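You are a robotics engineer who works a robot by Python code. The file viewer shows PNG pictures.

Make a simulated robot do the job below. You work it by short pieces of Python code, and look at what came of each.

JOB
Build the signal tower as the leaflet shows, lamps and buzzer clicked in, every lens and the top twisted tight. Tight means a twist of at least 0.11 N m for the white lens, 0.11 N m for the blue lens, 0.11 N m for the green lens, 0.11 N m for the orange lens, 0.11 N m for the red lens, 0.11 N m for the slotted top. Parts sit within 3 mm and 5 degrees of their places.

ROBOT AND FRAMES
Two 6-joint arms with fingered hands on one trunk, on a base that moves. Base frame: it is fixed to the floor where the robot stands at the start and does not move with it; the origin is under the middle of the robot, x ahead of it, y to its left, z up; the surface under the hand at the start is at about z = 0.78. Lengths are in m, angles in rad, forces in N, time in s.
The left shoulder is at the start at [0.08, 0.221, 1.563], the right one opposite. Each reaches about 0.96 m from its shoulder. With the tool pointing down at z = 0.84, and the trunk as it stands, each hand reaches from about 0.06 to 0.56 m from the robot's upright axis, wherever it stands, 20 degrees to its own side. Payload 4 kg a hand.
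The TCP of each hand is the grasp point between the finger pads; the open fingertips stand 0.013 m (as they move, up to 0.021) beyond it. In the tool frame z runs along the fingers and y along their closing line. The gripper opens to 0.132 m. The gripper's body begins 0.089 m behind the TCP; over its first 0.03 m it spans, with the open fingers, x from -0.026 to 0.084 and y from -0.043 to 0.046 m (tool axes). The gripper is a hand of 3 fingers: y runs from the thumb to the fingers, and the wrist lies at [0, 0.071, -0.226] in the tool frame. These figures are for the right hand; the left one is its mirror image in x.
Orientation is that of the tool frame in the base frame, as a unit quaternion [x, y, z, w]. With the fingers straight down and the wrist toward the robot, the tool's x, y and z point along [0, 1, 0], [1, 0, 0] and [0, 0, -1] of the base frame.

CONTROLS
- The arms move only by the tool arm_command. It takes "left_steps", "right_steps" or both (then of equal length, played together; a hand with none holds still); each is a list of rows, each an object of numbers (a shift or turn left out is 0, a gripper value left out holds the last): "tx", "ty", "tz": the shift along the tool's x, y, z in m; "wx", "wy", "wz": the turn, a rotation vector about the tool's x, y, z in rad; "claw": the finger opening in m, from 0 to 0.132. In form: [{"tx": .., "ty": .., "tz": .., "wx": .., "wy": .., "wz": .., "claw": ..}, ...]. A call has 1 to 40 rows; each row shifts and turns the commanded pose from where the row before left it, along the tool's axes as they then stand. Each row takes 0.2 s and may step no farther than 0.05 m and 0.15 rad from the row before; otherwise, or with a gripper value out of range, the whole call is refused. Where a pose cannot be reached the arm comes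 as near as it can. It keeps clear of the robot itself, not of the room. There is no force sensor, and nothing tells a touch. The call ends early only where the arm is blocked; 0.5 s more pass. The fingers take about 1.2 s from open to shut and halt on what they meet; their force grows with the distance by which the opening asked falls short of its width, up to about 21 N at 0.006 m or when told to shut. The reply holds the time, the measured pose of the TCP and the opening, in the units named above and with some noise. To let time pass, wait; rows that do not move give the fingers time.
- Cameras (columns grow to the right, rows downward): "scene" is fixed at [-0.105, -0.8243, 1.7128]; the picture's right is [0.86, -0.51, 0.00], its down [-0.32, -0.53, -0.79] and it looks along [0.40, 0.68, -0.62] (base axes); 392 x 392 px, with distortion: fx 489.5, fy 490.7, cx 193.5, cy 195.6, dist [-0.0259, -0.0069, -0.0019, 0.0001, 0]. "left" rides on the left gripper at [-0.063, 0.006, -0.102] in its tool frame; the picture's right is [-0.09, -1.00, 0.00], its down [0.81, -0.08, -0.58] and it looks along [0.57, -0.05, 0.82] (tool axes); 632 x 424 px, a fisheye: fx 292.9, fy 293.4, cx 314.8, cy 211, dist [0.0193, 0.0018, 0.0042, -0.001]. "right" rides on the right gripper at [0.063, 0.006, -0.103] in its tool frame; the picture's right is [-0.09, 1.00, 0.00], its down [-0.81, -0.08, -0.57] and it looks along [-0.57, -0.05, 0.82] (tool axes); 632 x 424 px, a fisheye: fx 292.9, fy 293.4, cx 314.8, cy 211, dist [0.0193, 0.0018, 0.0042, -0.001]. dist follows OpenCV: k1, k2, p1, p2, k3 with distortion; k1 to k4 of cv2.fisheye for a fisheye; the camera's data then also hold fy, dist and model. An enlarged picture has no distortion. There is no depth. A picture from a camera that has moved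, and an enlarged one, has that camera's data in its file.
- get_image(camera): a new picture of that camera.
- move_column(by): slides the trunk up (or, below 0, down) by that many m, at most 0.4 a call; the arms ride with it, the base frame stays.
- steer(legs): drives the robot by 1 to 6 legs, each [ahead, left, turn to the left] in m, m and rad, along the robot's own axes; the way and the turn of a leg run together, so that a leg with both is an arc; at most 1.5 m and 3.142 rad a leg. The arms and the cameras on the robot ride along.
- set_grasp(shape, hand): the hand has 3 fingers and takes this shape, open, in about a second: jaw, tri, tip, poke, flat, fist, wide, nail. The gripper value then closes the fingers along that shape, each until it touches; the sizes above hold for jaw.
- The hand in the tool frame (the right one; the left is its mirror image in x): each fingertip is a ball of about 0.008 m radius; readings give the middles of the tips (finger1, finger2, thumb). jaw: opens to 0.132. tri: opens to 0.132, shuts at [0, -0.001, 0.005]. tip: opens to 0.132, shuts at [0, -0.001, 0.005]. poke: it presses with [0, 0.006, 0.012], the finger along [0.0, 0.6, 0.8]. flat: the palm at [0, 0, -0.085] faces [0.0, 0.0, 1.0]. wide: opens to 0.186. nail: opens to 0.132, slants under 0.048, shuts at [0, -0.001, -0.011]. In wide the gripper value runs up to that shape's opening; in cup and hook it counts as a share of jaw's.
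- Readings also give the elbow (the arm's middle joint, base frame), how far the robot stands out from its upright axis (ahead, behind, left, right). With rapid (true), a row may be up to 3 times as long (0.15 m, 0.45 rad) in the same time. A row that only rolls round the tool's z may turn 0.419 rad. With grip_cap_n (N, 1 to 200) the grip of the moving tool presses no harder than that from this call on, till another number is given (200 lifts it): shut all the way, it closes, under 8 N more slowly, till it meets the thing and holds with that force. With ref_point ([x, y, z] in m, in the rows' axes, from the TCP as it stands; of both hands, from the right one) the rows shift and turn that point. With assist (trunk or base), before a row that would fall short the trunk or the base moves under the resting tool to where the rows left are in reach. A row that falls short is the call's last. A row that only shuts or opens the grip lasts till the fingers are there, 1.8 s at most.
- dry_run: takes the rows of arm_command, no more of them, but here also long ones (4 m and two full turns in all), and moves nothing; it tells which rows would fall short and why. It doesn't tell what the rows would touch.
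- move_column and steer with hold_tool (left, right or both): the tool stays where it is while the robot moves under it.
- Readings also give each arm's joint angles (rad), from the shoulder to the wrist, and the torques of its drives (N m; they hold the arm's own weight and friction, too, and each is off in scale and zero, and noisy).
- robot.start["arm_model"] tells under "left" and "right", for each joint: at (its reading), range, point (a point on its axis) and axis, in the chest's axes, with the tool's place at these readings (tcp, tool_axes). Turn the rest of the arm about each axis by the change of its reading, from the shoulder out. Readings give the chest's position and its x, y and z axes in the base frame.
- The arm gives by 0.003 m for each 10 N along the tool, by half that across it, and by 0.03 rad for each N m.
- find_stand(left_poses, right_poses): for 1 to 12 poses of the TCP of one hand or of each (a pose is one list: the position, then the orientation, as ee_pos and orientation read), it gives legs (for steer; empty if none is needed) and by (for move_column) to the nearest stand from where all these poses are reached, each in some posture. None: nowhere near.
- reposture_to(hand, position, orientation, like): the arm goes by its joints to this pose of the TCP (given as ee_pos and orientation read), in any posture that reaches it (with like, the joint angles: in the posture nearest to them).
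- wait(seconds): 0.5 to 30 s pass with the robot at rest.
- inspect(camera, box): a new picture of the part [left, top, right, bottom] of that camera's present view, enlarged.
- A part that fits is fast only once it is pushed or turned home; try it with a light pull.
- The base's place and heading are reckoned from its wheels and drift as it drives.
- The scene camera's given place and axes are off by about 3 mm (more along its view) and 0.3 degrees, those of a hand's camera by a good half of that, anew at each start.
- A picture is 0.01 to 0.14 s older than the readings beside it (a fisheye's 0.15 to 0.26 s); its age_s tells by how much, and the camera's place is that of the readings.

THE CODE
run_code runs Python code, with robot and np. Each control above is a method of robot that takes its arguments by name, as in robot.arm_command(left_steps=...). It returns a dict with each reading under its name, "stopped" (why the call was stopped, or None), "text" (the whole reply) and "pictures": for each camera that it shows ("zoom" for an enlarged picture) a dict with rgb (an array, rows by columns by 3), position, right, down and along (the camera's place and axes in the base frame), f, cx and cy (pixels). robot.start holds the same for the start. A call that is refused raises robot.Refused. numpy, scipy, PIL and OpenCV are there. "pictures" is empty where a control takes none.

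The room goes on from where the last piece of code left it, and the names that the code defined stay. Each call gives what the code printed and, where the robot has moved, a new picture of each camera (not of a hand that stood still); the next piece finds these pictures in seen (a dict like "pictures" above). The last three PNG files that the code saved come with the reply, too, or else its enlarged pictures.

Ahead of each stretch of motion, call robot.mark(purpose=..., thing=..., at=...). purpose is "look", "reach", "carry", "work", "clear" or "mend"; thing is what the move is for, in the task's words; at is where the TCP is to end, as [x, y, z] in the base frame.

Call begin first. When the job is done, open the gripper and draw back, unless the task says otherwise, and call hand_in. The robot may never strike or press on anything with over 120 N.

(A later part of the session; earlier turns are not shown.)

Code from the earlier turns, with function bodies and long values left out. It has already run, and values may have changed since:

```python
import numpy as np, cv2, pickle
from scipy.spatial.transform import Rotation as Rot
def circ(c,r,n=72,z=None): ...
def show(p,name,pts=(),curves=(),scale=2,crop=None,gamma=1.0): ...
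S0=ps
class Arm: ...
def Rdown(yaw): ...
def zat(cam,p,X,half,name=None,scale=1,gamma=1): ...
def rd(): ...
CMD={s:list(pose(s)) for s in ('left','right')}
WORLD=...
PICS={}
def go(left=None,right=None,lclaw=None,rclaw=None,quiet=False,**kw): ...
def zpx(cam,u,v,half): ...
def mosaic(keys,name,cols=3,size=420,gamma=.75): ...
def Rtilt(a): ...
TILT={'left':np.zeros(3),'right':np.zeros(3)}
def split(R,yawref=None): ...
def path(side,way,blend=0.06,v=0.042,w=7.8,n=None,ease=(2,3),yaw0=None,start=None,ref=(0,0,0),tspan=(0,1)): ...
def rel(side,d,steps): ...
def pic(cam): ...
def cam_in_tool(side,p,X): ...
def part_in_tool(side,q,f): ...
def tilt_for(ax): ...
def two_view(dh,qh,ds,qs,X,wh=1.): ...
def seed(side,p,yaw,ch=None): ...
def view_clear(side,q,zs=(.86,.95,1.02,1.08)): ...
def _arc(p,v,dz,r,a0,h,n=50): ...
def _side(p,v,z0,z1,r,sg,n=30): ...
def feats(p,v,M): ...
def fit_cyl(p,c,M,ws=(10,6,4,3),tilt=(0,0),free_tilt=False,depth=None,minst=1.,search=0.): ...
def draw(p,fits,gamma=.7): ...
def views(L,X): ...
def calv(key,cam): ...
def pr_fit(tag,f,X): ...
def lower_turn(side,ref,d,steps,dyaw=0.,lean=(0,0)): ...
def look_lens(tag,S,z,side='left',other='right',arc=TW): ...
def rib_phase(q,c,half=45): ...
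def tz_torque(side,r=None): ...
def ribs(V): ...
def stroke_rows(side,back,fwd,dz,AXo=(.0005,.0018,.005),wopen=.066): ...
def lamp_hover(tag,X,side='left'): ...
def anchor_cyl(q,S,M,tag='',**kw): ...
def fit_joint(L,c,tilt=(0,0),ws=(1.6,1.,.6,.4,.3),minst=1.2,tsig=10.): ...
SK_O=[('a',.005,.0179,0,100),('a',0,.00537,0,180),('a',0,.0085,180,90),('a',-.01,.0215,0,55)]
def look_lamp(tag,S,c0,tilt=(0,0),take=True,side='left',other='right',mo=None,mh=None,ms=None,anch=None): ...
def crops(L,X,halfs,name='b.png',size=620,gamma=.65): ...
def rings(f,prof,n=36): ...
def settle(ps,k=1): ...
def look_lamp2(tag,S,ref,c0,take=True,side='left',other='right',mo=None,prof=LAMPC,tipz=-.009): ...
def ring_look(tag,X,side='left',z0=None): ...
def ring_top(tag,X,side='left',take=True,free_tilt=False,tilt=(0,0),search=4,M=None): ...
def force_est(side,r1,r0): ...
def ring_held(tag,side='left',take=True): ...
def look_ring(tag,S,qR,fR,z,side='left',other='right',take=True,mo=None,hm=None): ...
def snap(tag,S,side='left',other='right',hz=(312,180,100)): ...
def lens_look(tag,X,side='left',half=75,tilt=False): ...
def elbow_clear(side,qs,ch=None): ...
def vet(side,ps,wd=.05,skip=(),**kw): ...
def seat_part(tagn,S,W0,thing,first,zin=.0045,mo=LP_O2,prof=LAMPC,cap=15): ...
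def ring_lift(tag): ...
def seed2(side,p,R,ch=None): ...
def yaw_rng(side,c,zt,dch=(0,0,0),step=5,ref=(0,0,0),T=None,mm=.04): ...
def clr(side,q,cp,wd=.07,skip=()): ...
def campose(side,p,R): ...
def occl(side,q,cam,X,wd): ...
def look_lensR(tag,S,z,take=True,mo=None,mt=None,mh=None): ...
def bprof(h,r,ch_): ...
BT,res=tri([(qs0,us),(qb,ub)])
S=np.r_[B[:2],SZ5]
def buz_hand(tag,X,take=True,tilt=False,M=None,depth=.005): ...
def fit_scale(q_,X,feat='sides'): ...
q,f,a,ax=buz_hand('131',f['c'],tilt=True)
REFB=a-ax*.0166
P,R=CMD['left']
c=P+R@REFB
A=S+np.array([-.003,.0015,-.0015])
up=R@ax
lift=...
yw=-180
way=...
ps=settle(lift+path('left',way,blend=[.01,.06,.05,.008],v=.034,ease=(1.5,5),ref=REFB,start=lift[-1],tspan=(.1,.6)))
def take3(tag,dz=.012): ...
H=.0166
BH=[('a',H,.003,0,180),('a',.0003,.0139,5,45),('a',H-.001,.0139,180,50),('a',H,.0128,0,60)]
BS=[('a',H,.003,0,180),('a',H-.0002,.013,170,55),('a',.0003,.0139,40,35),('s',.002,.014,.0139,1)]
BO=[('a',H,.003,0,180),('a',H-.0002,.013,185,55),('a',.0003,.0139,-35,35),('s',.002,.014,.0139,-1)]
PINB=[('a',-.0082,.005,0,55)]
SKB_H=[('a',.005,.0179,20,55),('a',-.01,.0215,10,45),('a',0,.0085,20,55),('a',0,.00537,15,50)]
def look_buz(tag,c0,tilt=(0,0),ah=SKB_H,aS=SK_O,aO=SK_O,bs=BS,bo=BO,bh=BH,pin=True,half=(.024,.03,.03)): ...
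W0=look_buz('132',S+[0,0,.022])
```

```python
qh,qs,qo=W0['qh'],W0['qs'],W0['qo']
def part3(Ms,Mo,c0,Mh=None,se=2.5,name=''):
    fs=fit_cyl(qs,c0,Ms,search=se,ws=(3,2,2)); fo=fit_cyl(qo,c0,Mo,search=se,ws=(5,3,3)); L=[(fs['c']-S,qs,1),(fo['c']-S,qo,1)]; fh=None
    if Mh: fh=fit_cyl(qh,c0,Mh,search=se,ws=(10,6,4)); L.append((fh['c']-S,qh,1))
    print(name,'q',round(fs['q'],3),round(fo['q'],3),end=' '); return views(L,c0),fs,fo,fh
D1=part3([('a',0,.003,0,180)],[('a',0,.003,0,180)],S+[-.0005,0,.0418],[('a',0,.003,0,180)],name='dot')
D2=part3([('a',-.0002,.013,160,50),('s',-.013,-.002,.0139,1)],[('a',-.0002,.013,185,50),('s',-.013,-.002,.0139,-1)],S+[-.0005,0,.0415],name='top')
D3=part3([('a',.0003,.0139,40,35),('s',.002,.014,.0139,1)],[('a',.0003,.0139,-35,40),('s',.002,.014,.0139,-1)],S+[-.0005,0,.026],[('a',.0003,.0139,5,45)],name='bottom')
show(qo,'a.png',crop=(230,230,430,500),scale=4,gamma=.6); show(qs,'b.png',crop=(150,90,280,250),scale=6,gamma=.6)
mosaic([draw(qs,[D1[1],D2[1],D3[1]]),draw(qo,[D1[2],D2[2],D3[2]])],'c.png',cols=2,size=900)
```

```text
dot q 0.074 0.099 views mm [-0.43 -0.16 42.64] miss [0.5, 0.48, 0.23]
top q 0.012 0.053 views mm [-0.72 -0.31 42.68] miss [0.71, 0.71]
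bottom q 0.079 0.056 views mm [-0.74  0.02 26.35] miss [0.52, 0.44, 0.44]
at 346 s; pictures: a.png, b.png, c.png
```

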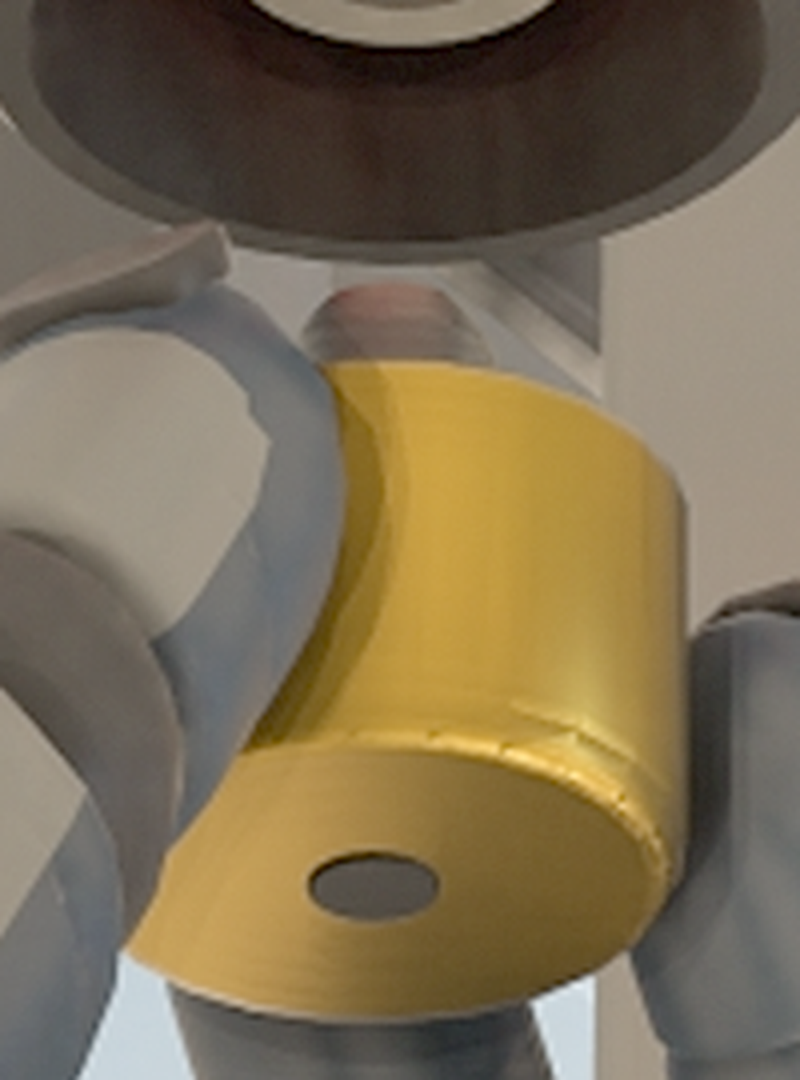

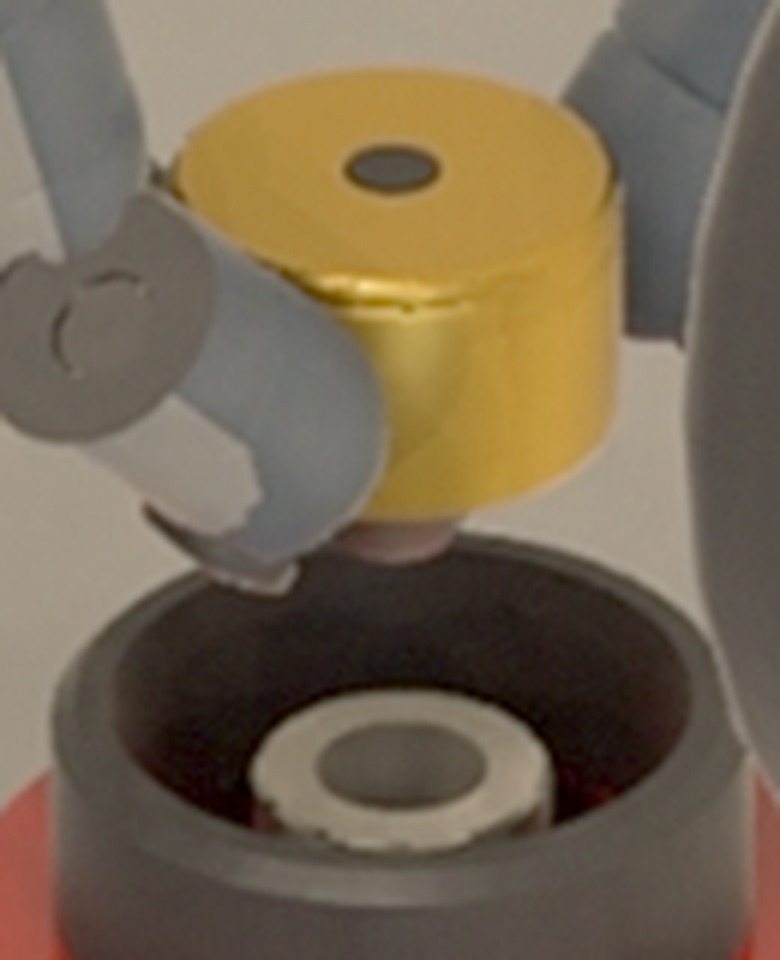

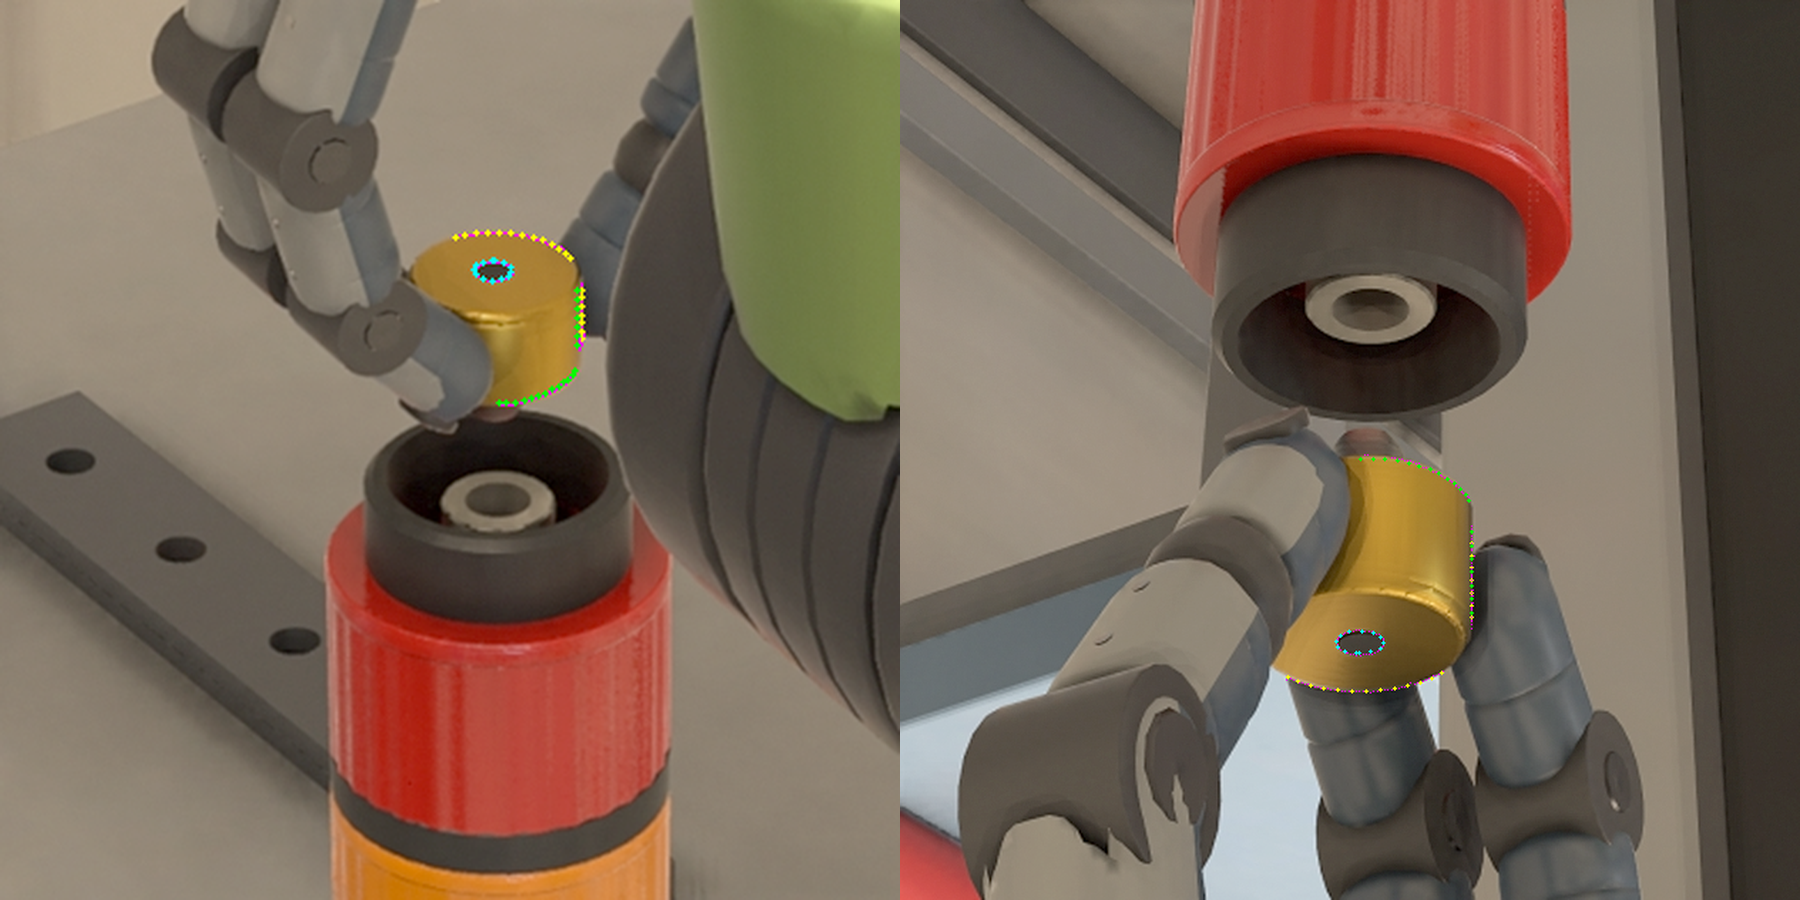

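```python
ps=settle(rel('left',[.0009,-.0001,-.0153],[(.6,.6,.2),(1,1,.55),(1,1,.85),(1,1,1)]))
robot.mark(purpose='carry',thing='buzzer',at=list(map(float,ps[-1][0])))
r=go(left=ps,grip_cap_n=10); take3('133',.010)
H=.0161
BH=[('a',H+.0001,.003,0,180),('a',.0003,.0139,5,45),('a',H-.001,.0139,180,50),('a',H,.0128,0,60)]
BS=[('a',H+.0001,.003,0,180),('a',H-.0002,.013,160,50),('a',.0003,.0139,40,35),('s',.002,.014,.0139,1)]
BO=[('a',H+.0001,.003,0,180),('a',H-.0002,.013,185,50),('a',.0003,.0139,-35,40),('s',.002,.014,.0139,-1)]
SKB_H2=[('a',.005,.0179,15,50),('a',-.01,.0215,10,45),('a',.005,.0205,15,45)]
SKB_S=[('a',.005,.0179,25,60),('a',-.01,.0215,0,55),('s',-.008,.003,.0215,-1),('s',-.04,-.013,.0279,-1),('s',-.04,-.013,.0279,1)]
SKB_O=[('a',.005,.0179,-25,60),('a',-.01,.0215,0,55),('s',-.008,.003,.0215,-1),('s',-.008,.003,.0215,1)]
W1=look_buz('133',S+[0,0,.011],ah=SKB_H2[:2],aS=SKB_S,aO=SKB_O,pin=False)
```

```text
t 347.2 stopped None chest [0.2843, 0.1022, 1.5632] base [0.2822, 0.1037, 0.003]
 left: p [0.4434 0.1102 1.062 ] yaw -179.8 tilt [-4.13  0.4 ] w 0.0223 | meas-cmd mm [ 4.2 -2.7  2.7] rot deg [0.12 0.01 0.16]
    tips [[-0.0111, 0.0181, 0.0057], [0.0122, 0.0192, 0.0048], [0.0003, -0.0184, 0.0031]] q [-1.452 -0.419  2.354 -0.646 -1.806 -1.881] tq [ 0.75  1.05  9.04 -0.54  0.1   0.13]
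  anchor hand [ 2.   -1.48  0.61] lean [0. 0.] q 0.059 n 92 inl 0.91
  anchor scene [ 1.05 -0.61  0.02] lean [0. 0.] q 0.006 n 136 inl 0.64
  anchor other [-0.14 -1.63 -1.31] lean [0. 0.] q 0.055 n 149 inl 0.78
  h [ 0.97  0.79 10.54] lean [0. 0.] q 0.087 n 147 inl 0.67
  s [ 0.87 -1.19 10.06] lean [0. 0.] q 0.106 n 175 inl 0.93
  o [ 0.76  0.32 10.1 ] lean [0. 0.] q 0.056 n 180 inl 0.91
views mm [1.04 0.1  9.88] miss [0.37, 0.69, 0.31]
  joint [ 0.29  0.42 10.  ] lean [1.8 0.2] q 0.061 n 136 inl 0.92
  tip [0.01 0.39 1.  ] in tool [array([-0.3,  2.6, 12.7]), array([ -0.6,   2.2, -57.3])]
crop (93, 142, 529, 578) 1.422
crop (135, 110, 297, 272) 3.827
crop (180, 142, 458, 420) 2.23
at 347 s; pictures: scene, left, b.png
```

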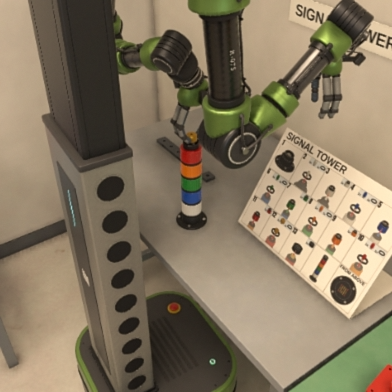

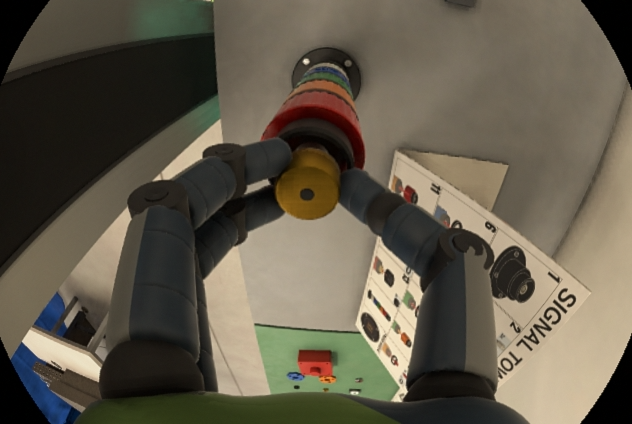

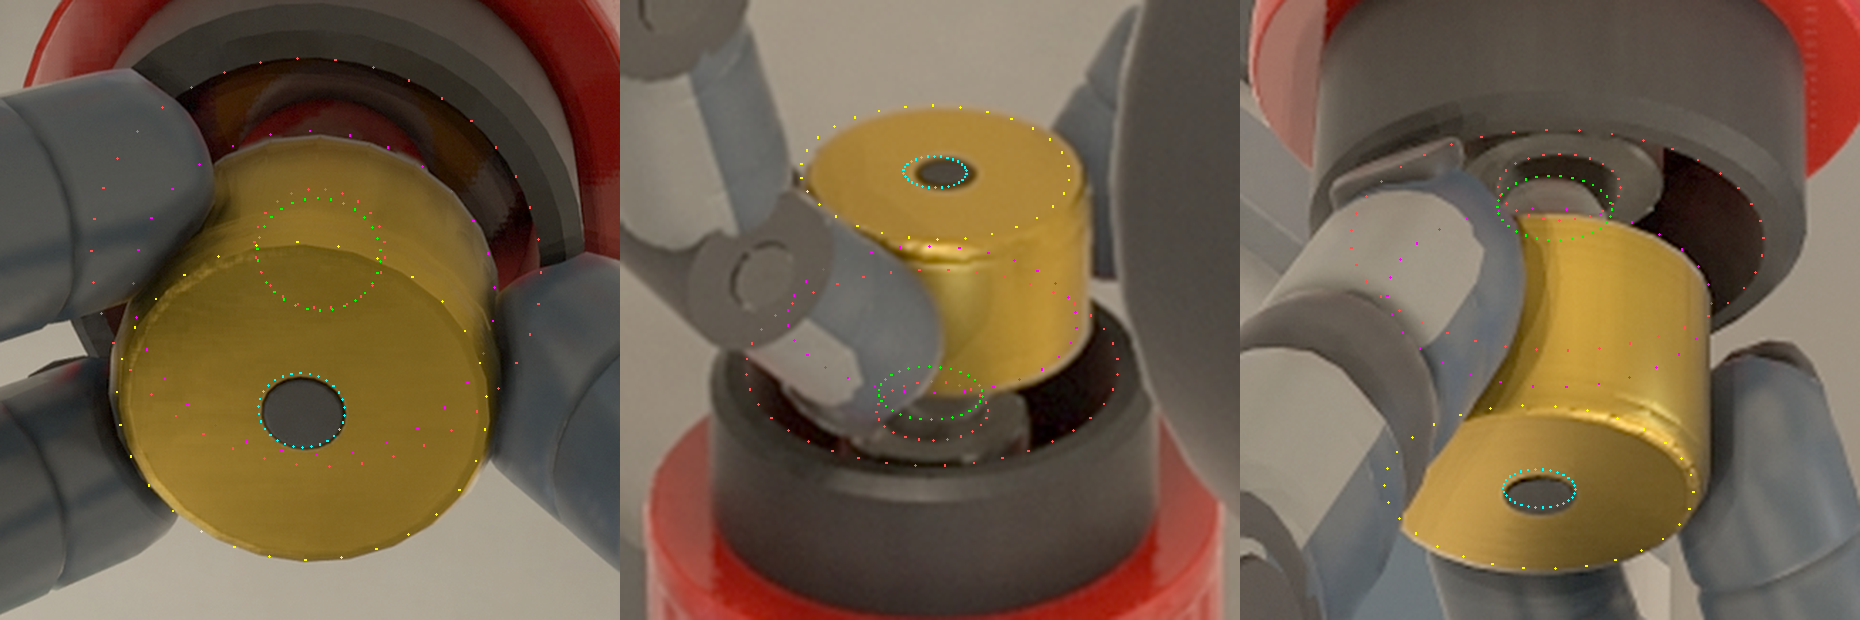

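```python
qh,qs,qo=W1['qh'],W1['qs'],W1['qo']
D1=part3([('a',0,.003,0,180)],[('a',0,.003,0,180)],S+[.001,0,.026],[('a',0,.003,0,180)],name='dot')
D3=part3([('a',.0003,.0139,40,35),('s',.002,.014,.0139,1)],[('a',.0003,.0139,-35,40),('s',.002,.014,.0139,-1)],S+[.0007,0,.010],[('a',.0003,.0139,5,45)],name='bottom')
def enh(q,hi): return dict(q,rgb=(np.clip(q['rgb'].astype(float)/hi,0,1)*255).astype(np.uint8))
cv=[circ(S,.00537,24),circ(S,.0088,30)]
crops([(enh(qs,130),cv),(enh(qo,170),cv)],S+[0,0,.003],[.021,.021],size=900)
```

```text
dot q 0.071 0.1 views mm [ 1.16  0.14 26.34] miss [0.61, 0.44, 0.37]
bottom q 0.074 0.003 views mm [1.02 0.01 9.8 ] miss [0.6, 0.43, 0.33]
crop (160, 154, 272, 266) 8.036
crop (225, 143, 419, 337) 4.639
at 347 s; pictures: b.png
```

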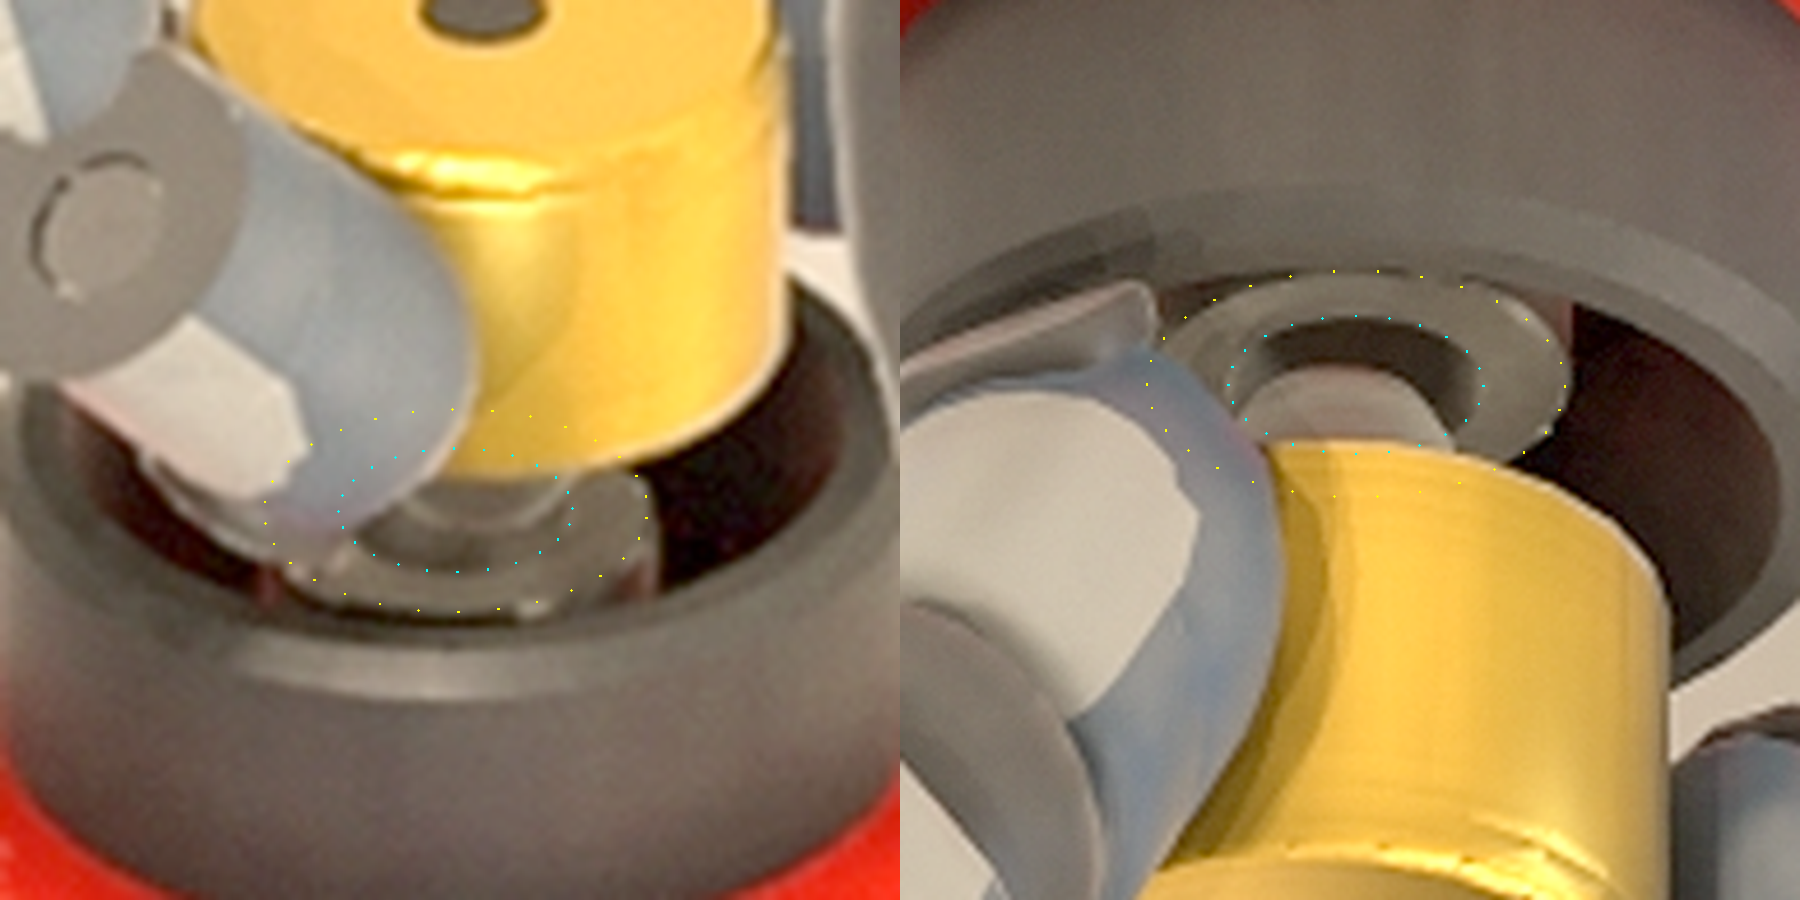

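```python
r0=rd()
ps=settle(rel('left',[-.00095,-.0001,-.0045],[(1,1,.03),(1,1,.3),(1,1,.7),(1,1,1)]))
robot.mark(purpose='carry',thing='buzzer',at=list(map(float,ps[-1][0])))
r=go(left=ps,grip_cap_n=10); force_est('left',r,r0); take3('134',.008)
W2=look_buz('134',S+[0,0,.006],ah=SKB_H2[:2],aS=SKB_S,aO=SKB_O,pin=False)
qh,qs,qo=W2['qh'],W2['qs'],W2['qo']
D1=part3([('a',0,.003,0,180)],[('a',0,.003,0,180)],S+[.0,0,.022],[('a',0,.003,0,180)],name='dot')
crops([(enh(qs,170),cv),(enh(qo,170),cv)],S+[0,0,.008],[.028,.028],size=900,name='c.png')
```

```text
t 348.3 stopped None chest [0.2845, 0.1022, 1.5633] base [0.2822, 0.1037, 0.003]
 left: p [0.4429 0.1111 1.0583] yaw -179.7 tilt [-3.89  0.32] w 0.0223 | meas-cmd mm [ 4.6 -1.7  3.5] rot deg [ 0.04 -0.23  0.24]
    tips [[-0.0111, 0.0181, 0.0057], [0.0122, 0.0192, 0.0048], [0.0003, -0.0184, 0.0031]] q [-1.459 -0.424  2.346 -0.648 -1.799 -1.868] tq [ 0.65  0.61  7.69 -0.04  0.18  0.08]
dtau [-0.1  -0.44 -1.35  0.5   0.08 -0.05] per 1 N up [-0.001 -0.218 -0.338  0.053 -0.014  0.001]
  anchor hand [ 2.39 -1.09  0.42] lean [0. 0.] q 0.031 n 88 inl 0.88
  anchor scene [ 1.03 -0.66 -0.07] lean [0. 0.] q 0.013 n 141 inl 0.62
  anchor other [ 0.07 -1.51 -1.52] lean [0. 0.] q 0.068 n 145 inl 0.77
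  h [0.13 0.32 5.83] lean [0. 0.] q 0.071 n 171 inl 0.73
  s [0.19 0.03 6.2 ] lean [0. 0.] q 0.098 n 176 inl 0.93
  o [-0.02  0.45  6.46] lean [0. 0.] q 0.057 n 180 inl 0.99
views mm [0.13 0.37 6.32] miss [0.2, 0.33, 0.18]
  joint [-0.4   0.47  6.36] lean [1.6 0.3] q 0.072 n 143 inl 0.90
  tip [-0.65  0.42 -2.64] in tool [array([-0.2,  2.5, 13. ]), array([ -0.8,   2.3, -57.2])]
crop (93, 149, 533, 589) 1.409
crop (134, 107, 296, 269) 3.827
crop (179, 140, 459, 420) 2.214
dot q 0.091 0.056 views mm [ 0.23  0.41 22.86] miss [0.25, 0.18, 0.15]
crop (141, 116, 291, 266) 6.0
crop (190, 143, 450, 403) 3.462
at 348 s; pictures: scene, left, b.png, c.png
```

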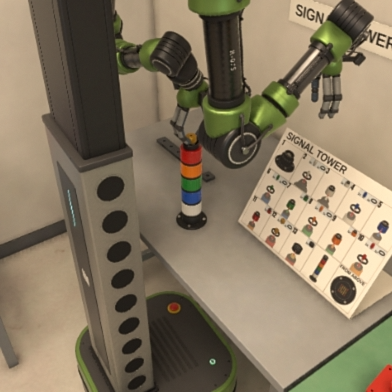

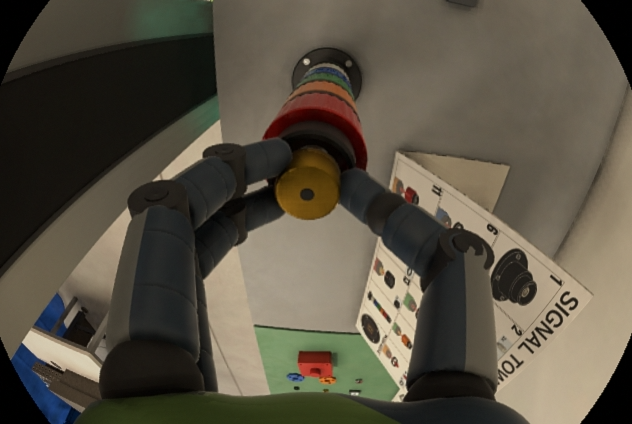

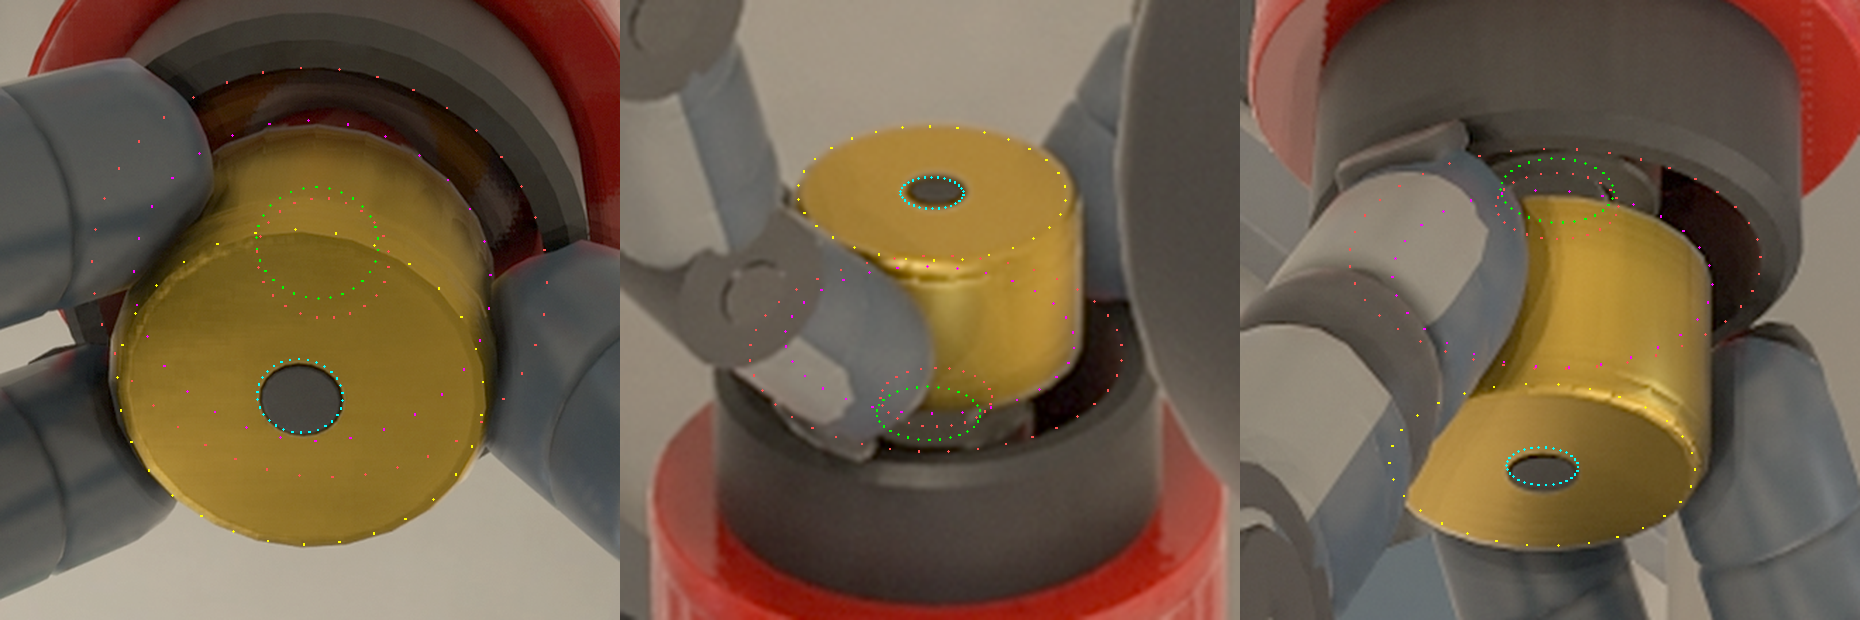

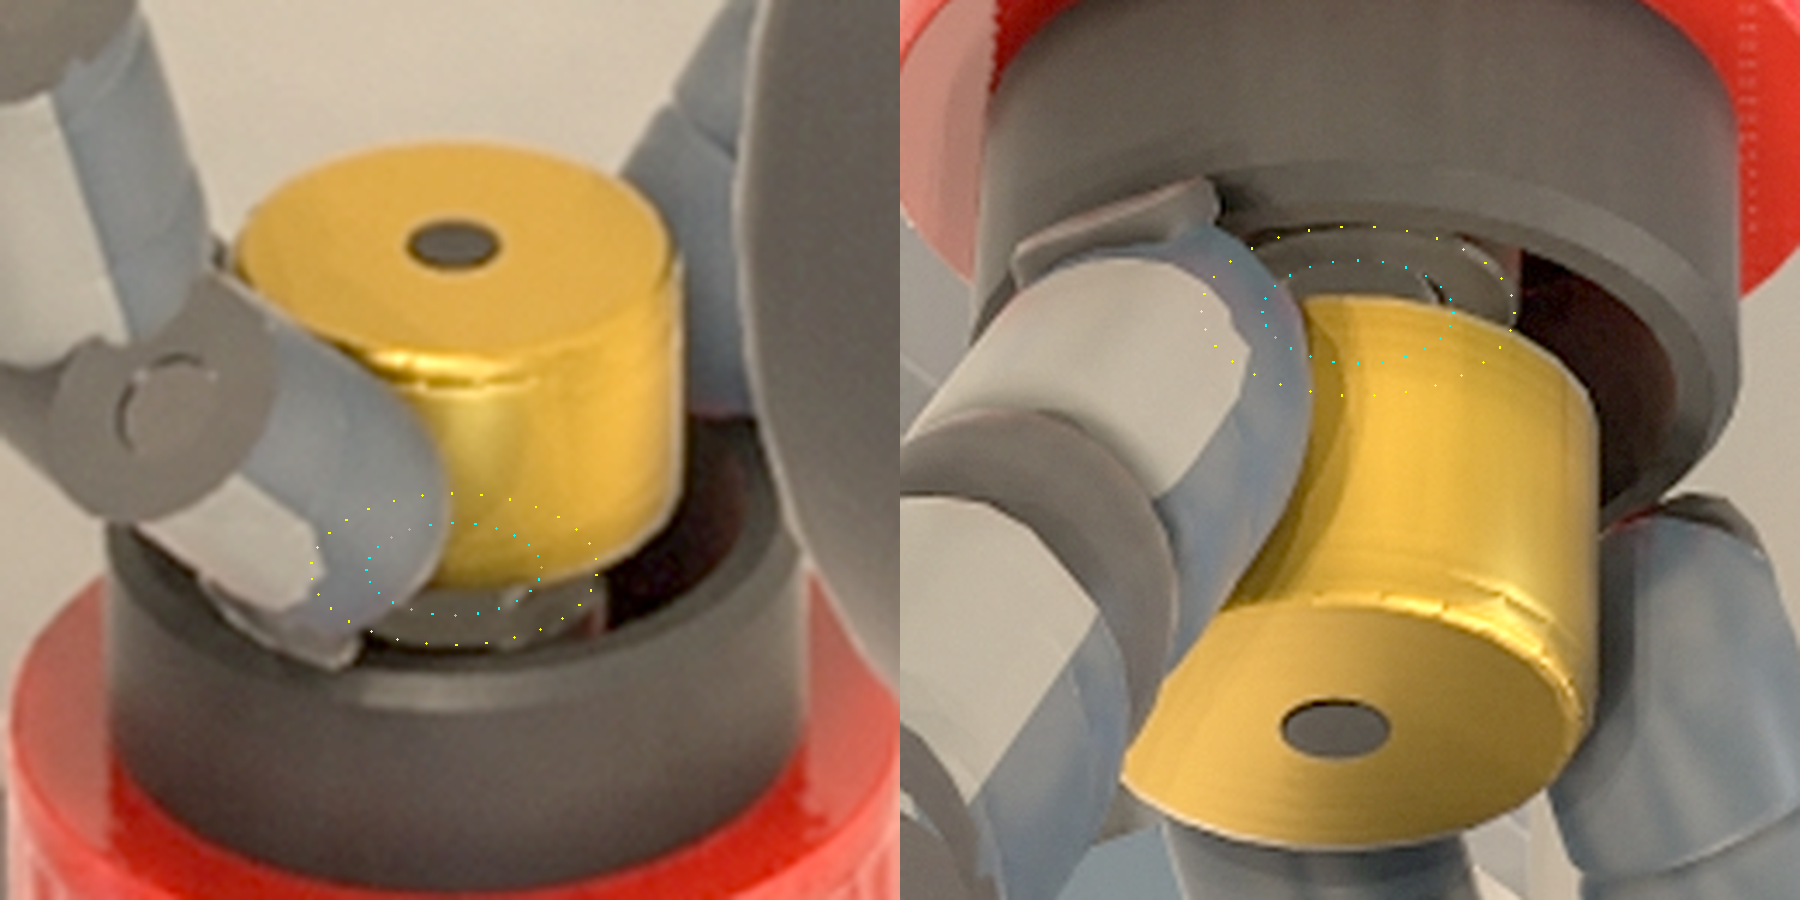

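```python
P,R=CMD['left']
robot.mark(purpose='carry',thing='buzzer',at=list(map(float,P)))
ps=[(P+[0,0,.0005],R),(P+[0,0,.001],R)]
r=go(left=ps,lclaw=[.029,.029],grip_cap_n=10); take3('135',.008)
W3=look_buz('135',S+[0,0,.003],ah=SKB_H2[:2],aS=SKB_S,aO=SKB_O,pin=False)
qh,qs,qo=W3['qh'],W3['qs'],W3['qo']
crops([(enh(qs,170),cv),(enh(qo,170),cv)],S+[0,0,.008],[.028,.028],size=900,name='c.png')
```

```text
t 349.3 stopped None chest [0.2844, 0.1022, 1.5632] base [0.2822, 0.1037, 0.003]
 left: p [0.4419 0.1101 1.0571] yaw -179.7 tilt [-4.05  0.32] w 0.0281 | meas-cmd mm [ 3.6 -2.7  1.3] rot deg [ 0.04 -0.07  0.24]
    tips [[-0.0119, 0.0207, 0.0052], [0.0117, 0.0208, 0.0043], [0.0005, -0.0207, 0.0025]] q [-1.459 -0.422  2.344 -0.644 -1.798 -1.868] tq [ 0.87  1.07  8.99 -0.45  0.15  0.13]
  anchor hand [ 1.44 -0.65  0.26] lean [0. 0.] q 0.033 n 96 inl 0.93
  anchor scene [ 0.71 -1.2  -1.09] lean [0. 0.] q 0.099 n 89 inl 0.37
  anchor other [-0.01 -1.55 -1.44] lean [0. 0.] q 0.056 n 146 inl 0.82
  h [0.12 0.91 2.53] lean [0. 0.] q 0.151 n 135 inl 0.45
  s [ 0.05 -0.66  2.12] lean [0. 0.] q 0.151 n 174 inl 0.77
  o [ 0.74 -0.59  1.3 ] lean [0. 0.] q 0.109 n 171 inl 0.81
views mm [ 0.27 -0.07  1.17] miss [0.29, 0.5, 0.31]
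  joint [0.79 0.04 1.43] lean [-2.   1.1] q 0.089 n 114 inl 0.89
  tip [ 1.09 -0.13 -7.57] in tool [array([-0.4,  0.9, 16.3]), array([ -1.6,   6. , -57. ])]
crop (101, 141, 541, 581) 1.409
crop (136, 116, 298, 278) 3.827
crop (180, 126, 458, 404) 2.23
crop (141, 120, 291, 270) 6.0
crop (190, 143, 450, 403) 3.462
at 349 s; pictures: scene, left, b.png, c.png
```

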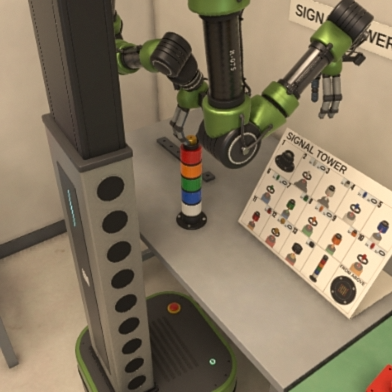

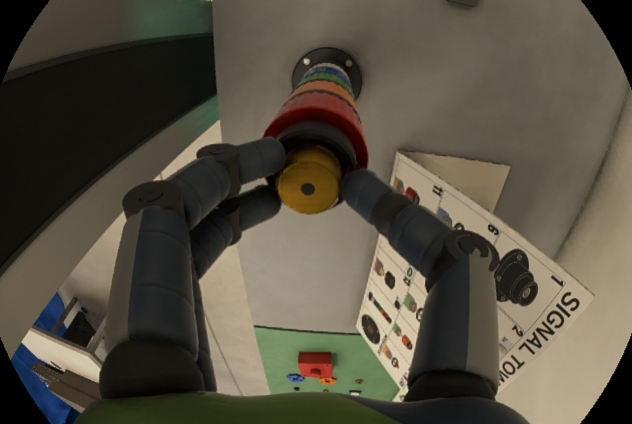

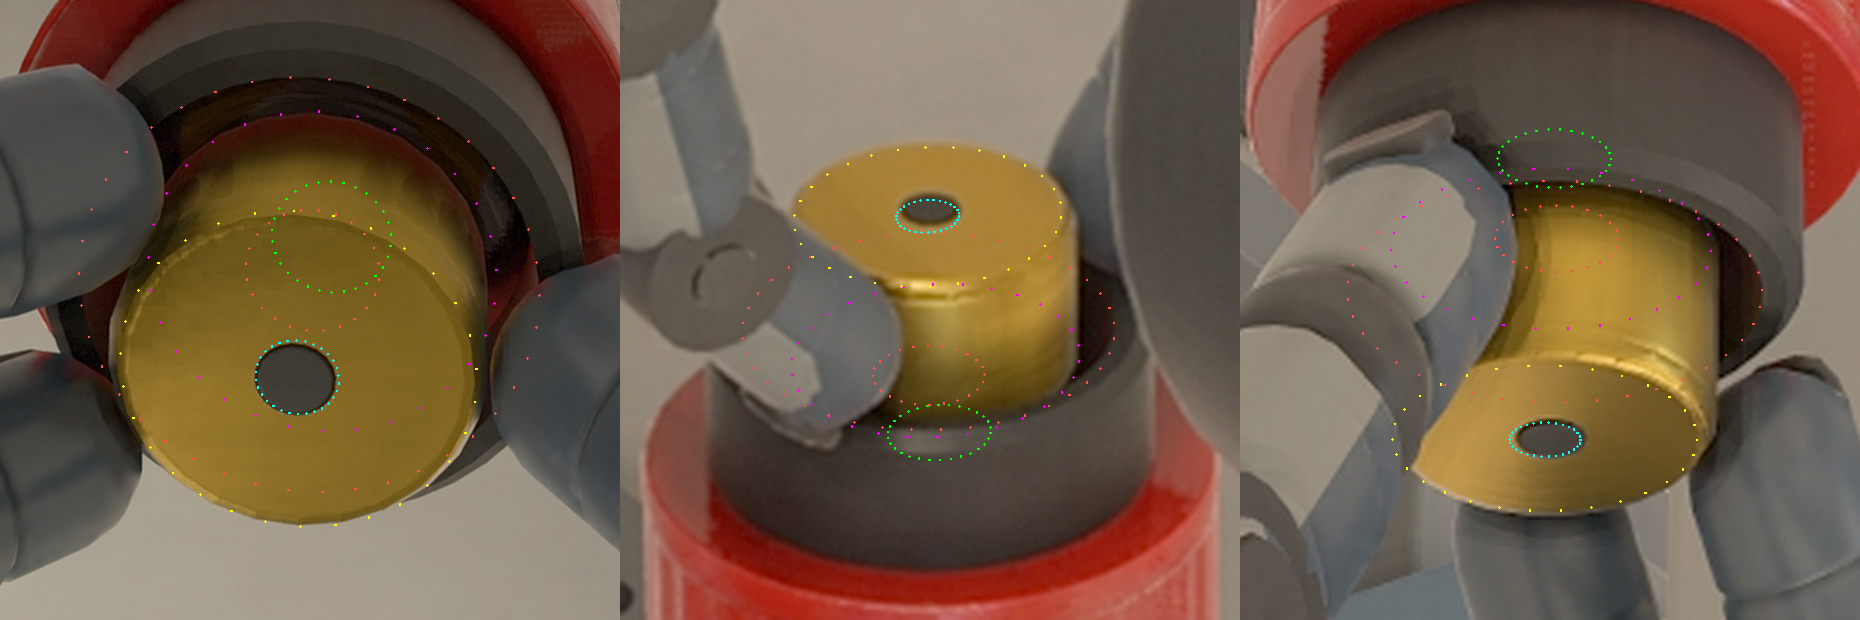

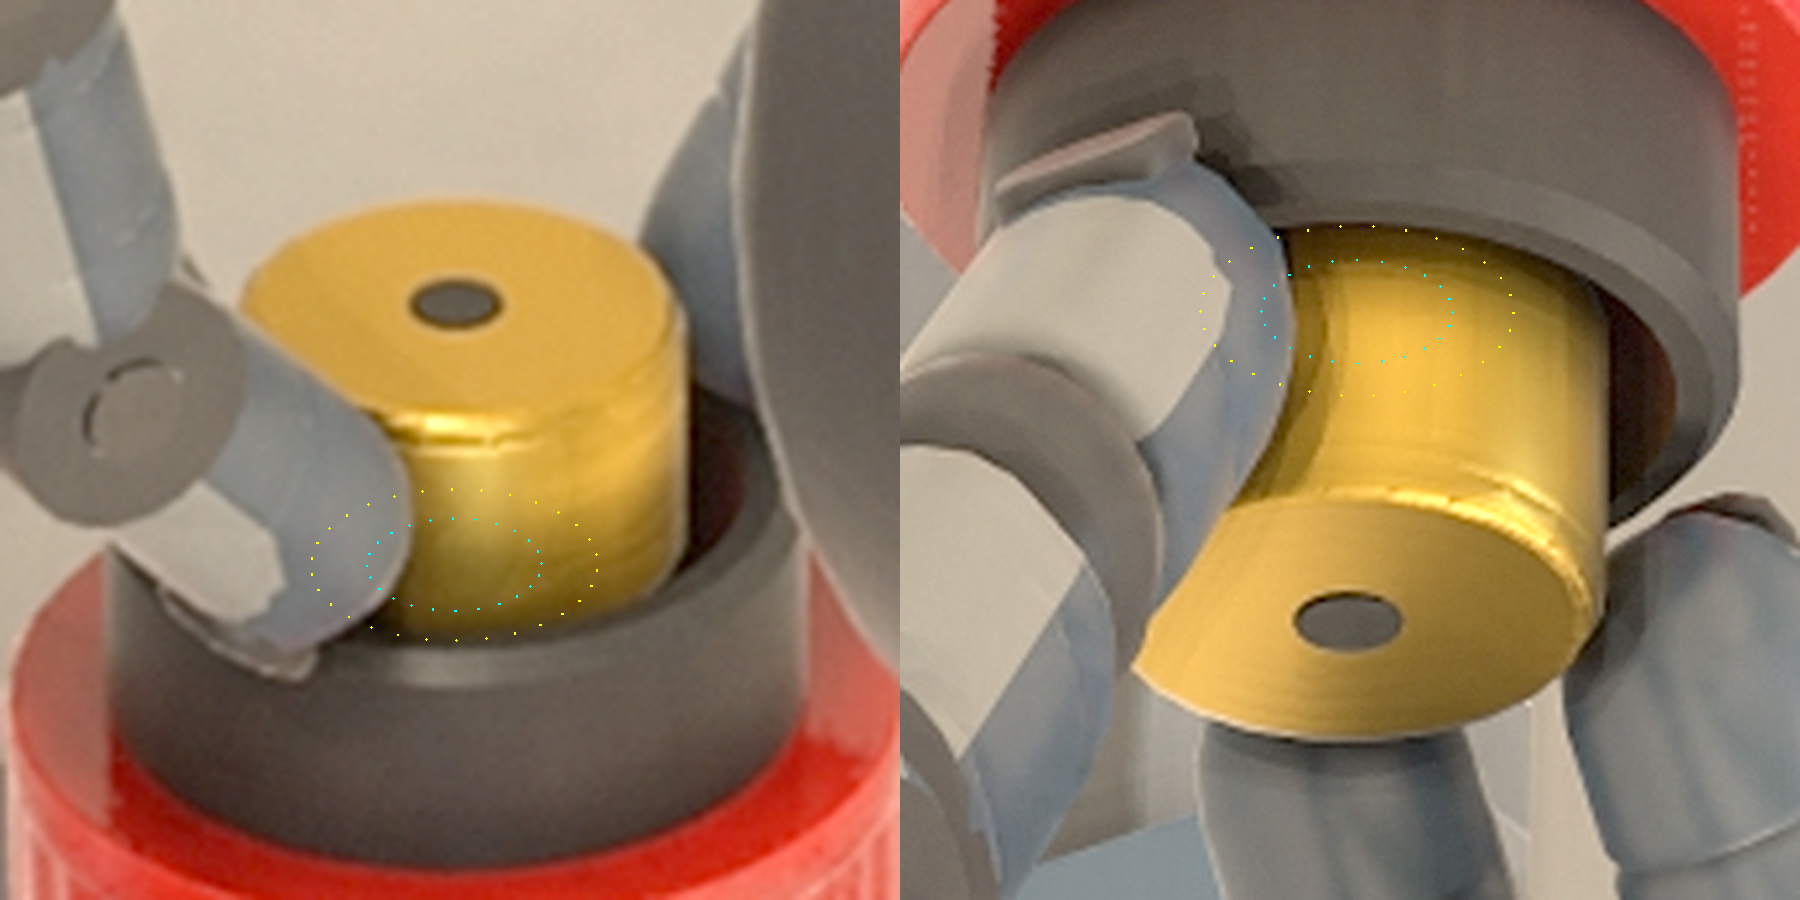

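```python
SOFF5=np.array([.00105,-.00062,0.])
SKB_S2=[('a',-.01,.0215,0,55),('s',-.008,.003,.0215,-1),('s',-.04,-.013,.0279,-1),('s',-.04,-.013,.0279,1),('a',-.046,.0277,0,50)]
SKB_O2=[('a',-.01,.0215,0,55),('s',-.008,.003,.0215,-1),('s',-.008,.003,.0215,1),('a',.005,.0179,-50,35)]
def buz_z(tag,z0,ms=None,mo=None):
    global qh,qs,qo
    qs=calv('s'+tag,'scene'); qs['position']=qs['position']-SOFF5; qo=calv('o'+tag,'right'); anchor_cyl(qo,S,SKB_O2,'other',search=4)
    c0=S+[0,0,z0]
    fs=fit_cyl(qs,c0,ms or [('a',H+.0001,.003,0,180),('a',H-.0002,.013,160,50)],search=2.5,ws=(3,2,2)); fo=fit_cyl(qo,c0,mo or [('a',H+.0001,.003,0,180),('a',H-.0002,.013,185,50)],search=2.5,ws=(5,3,3))
    def zat_axis(q_,f_):
        u=f_['c']-q_['position']; t=((S[:2]-q_['position'][:2])@u[:2])/(u[:2]@u[:2]); X=q_['position']+u*t; return ((X-S)*1000).round(2)
    print(tag,'scene',zat_axis(qs,fs),fs['inl'],'other',zat_axis(qo,fo),fo['inl'],end=' '); d=views([(fs['c']-S,qs,1),(fo['c']-S,qo,1)],c0)
    mosaic([draw(qs,[fs]),draw(qo,[fo])],'a.png',cols=2,size=800); return d
buz_z('134',.0064); d=buz_z('135',.0014)
```

```text
anchor other [ 0.09 -1.49 -1.52] lean [0. 0.] q 0.056 n 151 inl 0.84
134 scene [ 0.11 -0.07  6.56] 0.96 other [0.25 0.42 7.16] 0.85 views mm [0.14 0.28 6.77] miss [0.37, 0.37]
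  anchor other [-0.   -1.55 -1.44] lean [0. 0.] q 0.054 n 151 inl 0.87
135 scene [ 0.16 -0.1   0.71] 0.96 other [-0.01 -0.02  1.27] 1.0 views mm [-0.   -0.16  1.06] miss [0.25, 0.25]
at 349 s; pictures: a.png
```

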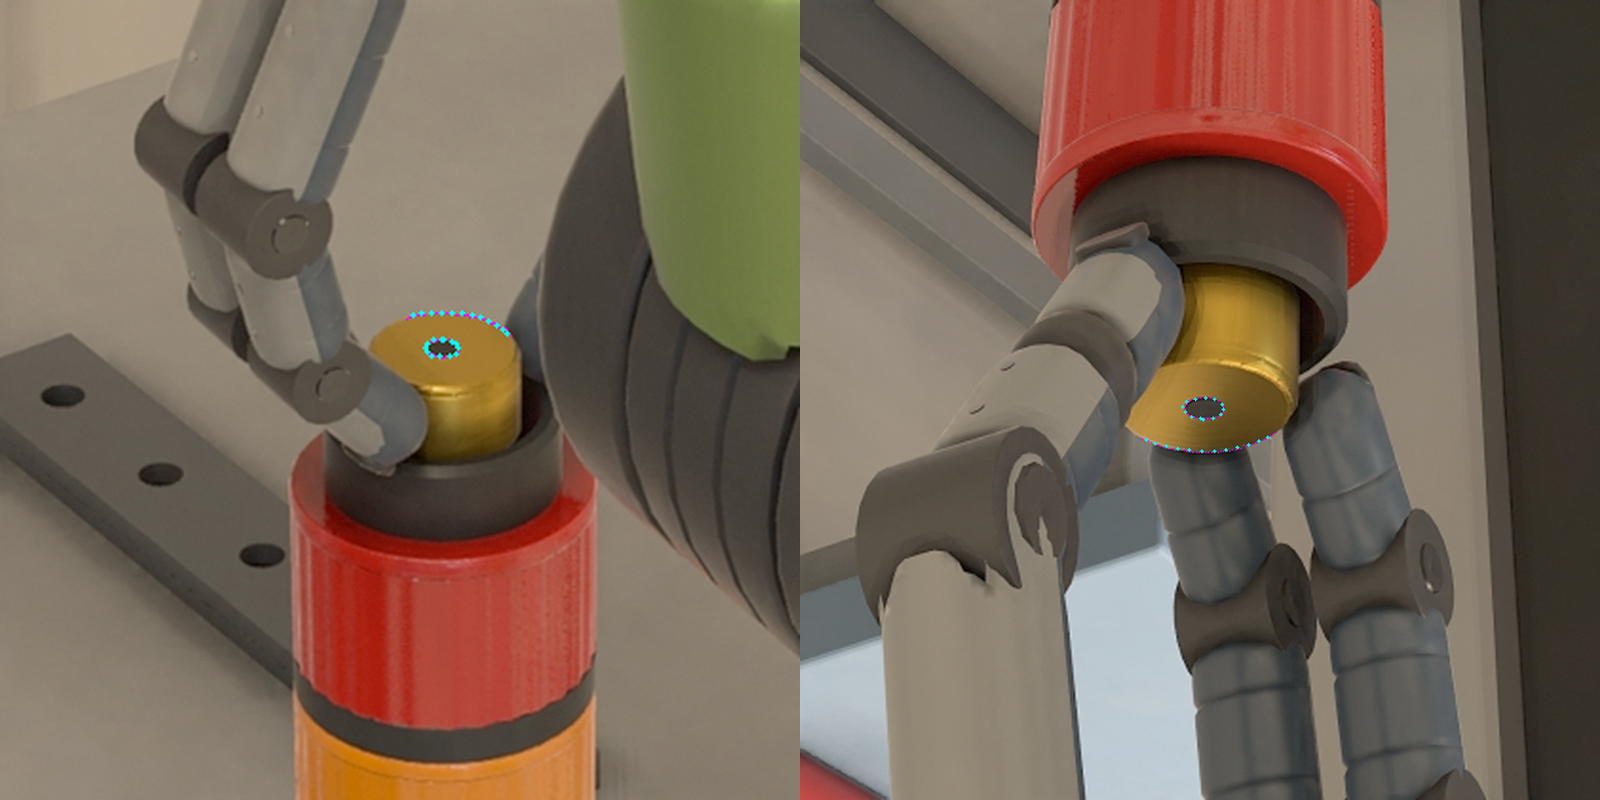

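```python
P,R=CMD['left']; y0,E=split(R,-180); print(y0,np.degrees(E))
TILT['left']=np.radians([-1.6,0,0]); d=R[:,1]*.0017; d[2]=0; d=d+[0,0,.0104]
ps=[]
for k,kk in ((.3,.1),(.75,.6),(1,1)):
    ps.append((P+np.array([d[0]*kk,d[1]*kk,d[2]*k]),Rdown(y0)@Rot.from_rotvec(E*(1-k)+TILT['left']*k).as_matrix()))
ps=settle(ps,3); assert vet('left',ps,wd=.025,skip=('tower',))
robot.mark(purpose='reach',thing='buzzer',at=list(map(float,ps[-1][0])))
r=go(left=ps,lclaw=[.029]*4+[0.,0.],grip_cap_n=10); T=np.array(r['left_fingertips'])*1000; print('dy',T[:2,1].mean()-T[2,1])
take3('136',.012); mosaic(['h136','s136','o136'],'b.png',cols=3,size=632)
```

```text
-179.99999999999912 [-4.1223 -0.2947  0.    ]
left: n=6 ikerr 0.0000 margin 0.187 (5, 2) maxdq 0.03 qend [-1.52 -0.44  2.37 -0.69 -1.82 -1.84] {}
   elbow (0.199, 0) dry True 
t 351.9 stopped None chest [0.2841, 0.1022, 1.5632] base [0.2822, 0.1037, 0.003]
 left: p [0.4404 0.1099 1.0686] yaw -179.8 tilt [-1.46  0.16] w 0.0106 | meas-cmd mm [ 3.8 -2.9  2.4] rot deg [ 0.16 -0.14  0.16]
    tips [[-0.0118, 0.0119, 0.0052], [0.0117, 0.0122, 0.0047], [0.0001, -0.0142, 0.0042]] q [-1.517 -0.424  2.37  -0.702 -1.834 -1.847] tq [ 0.8  -0.07  7.99 -0.77  0.16  0.18]
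dy 26.25
at 352 s; pictures: scene, left, b.png
```

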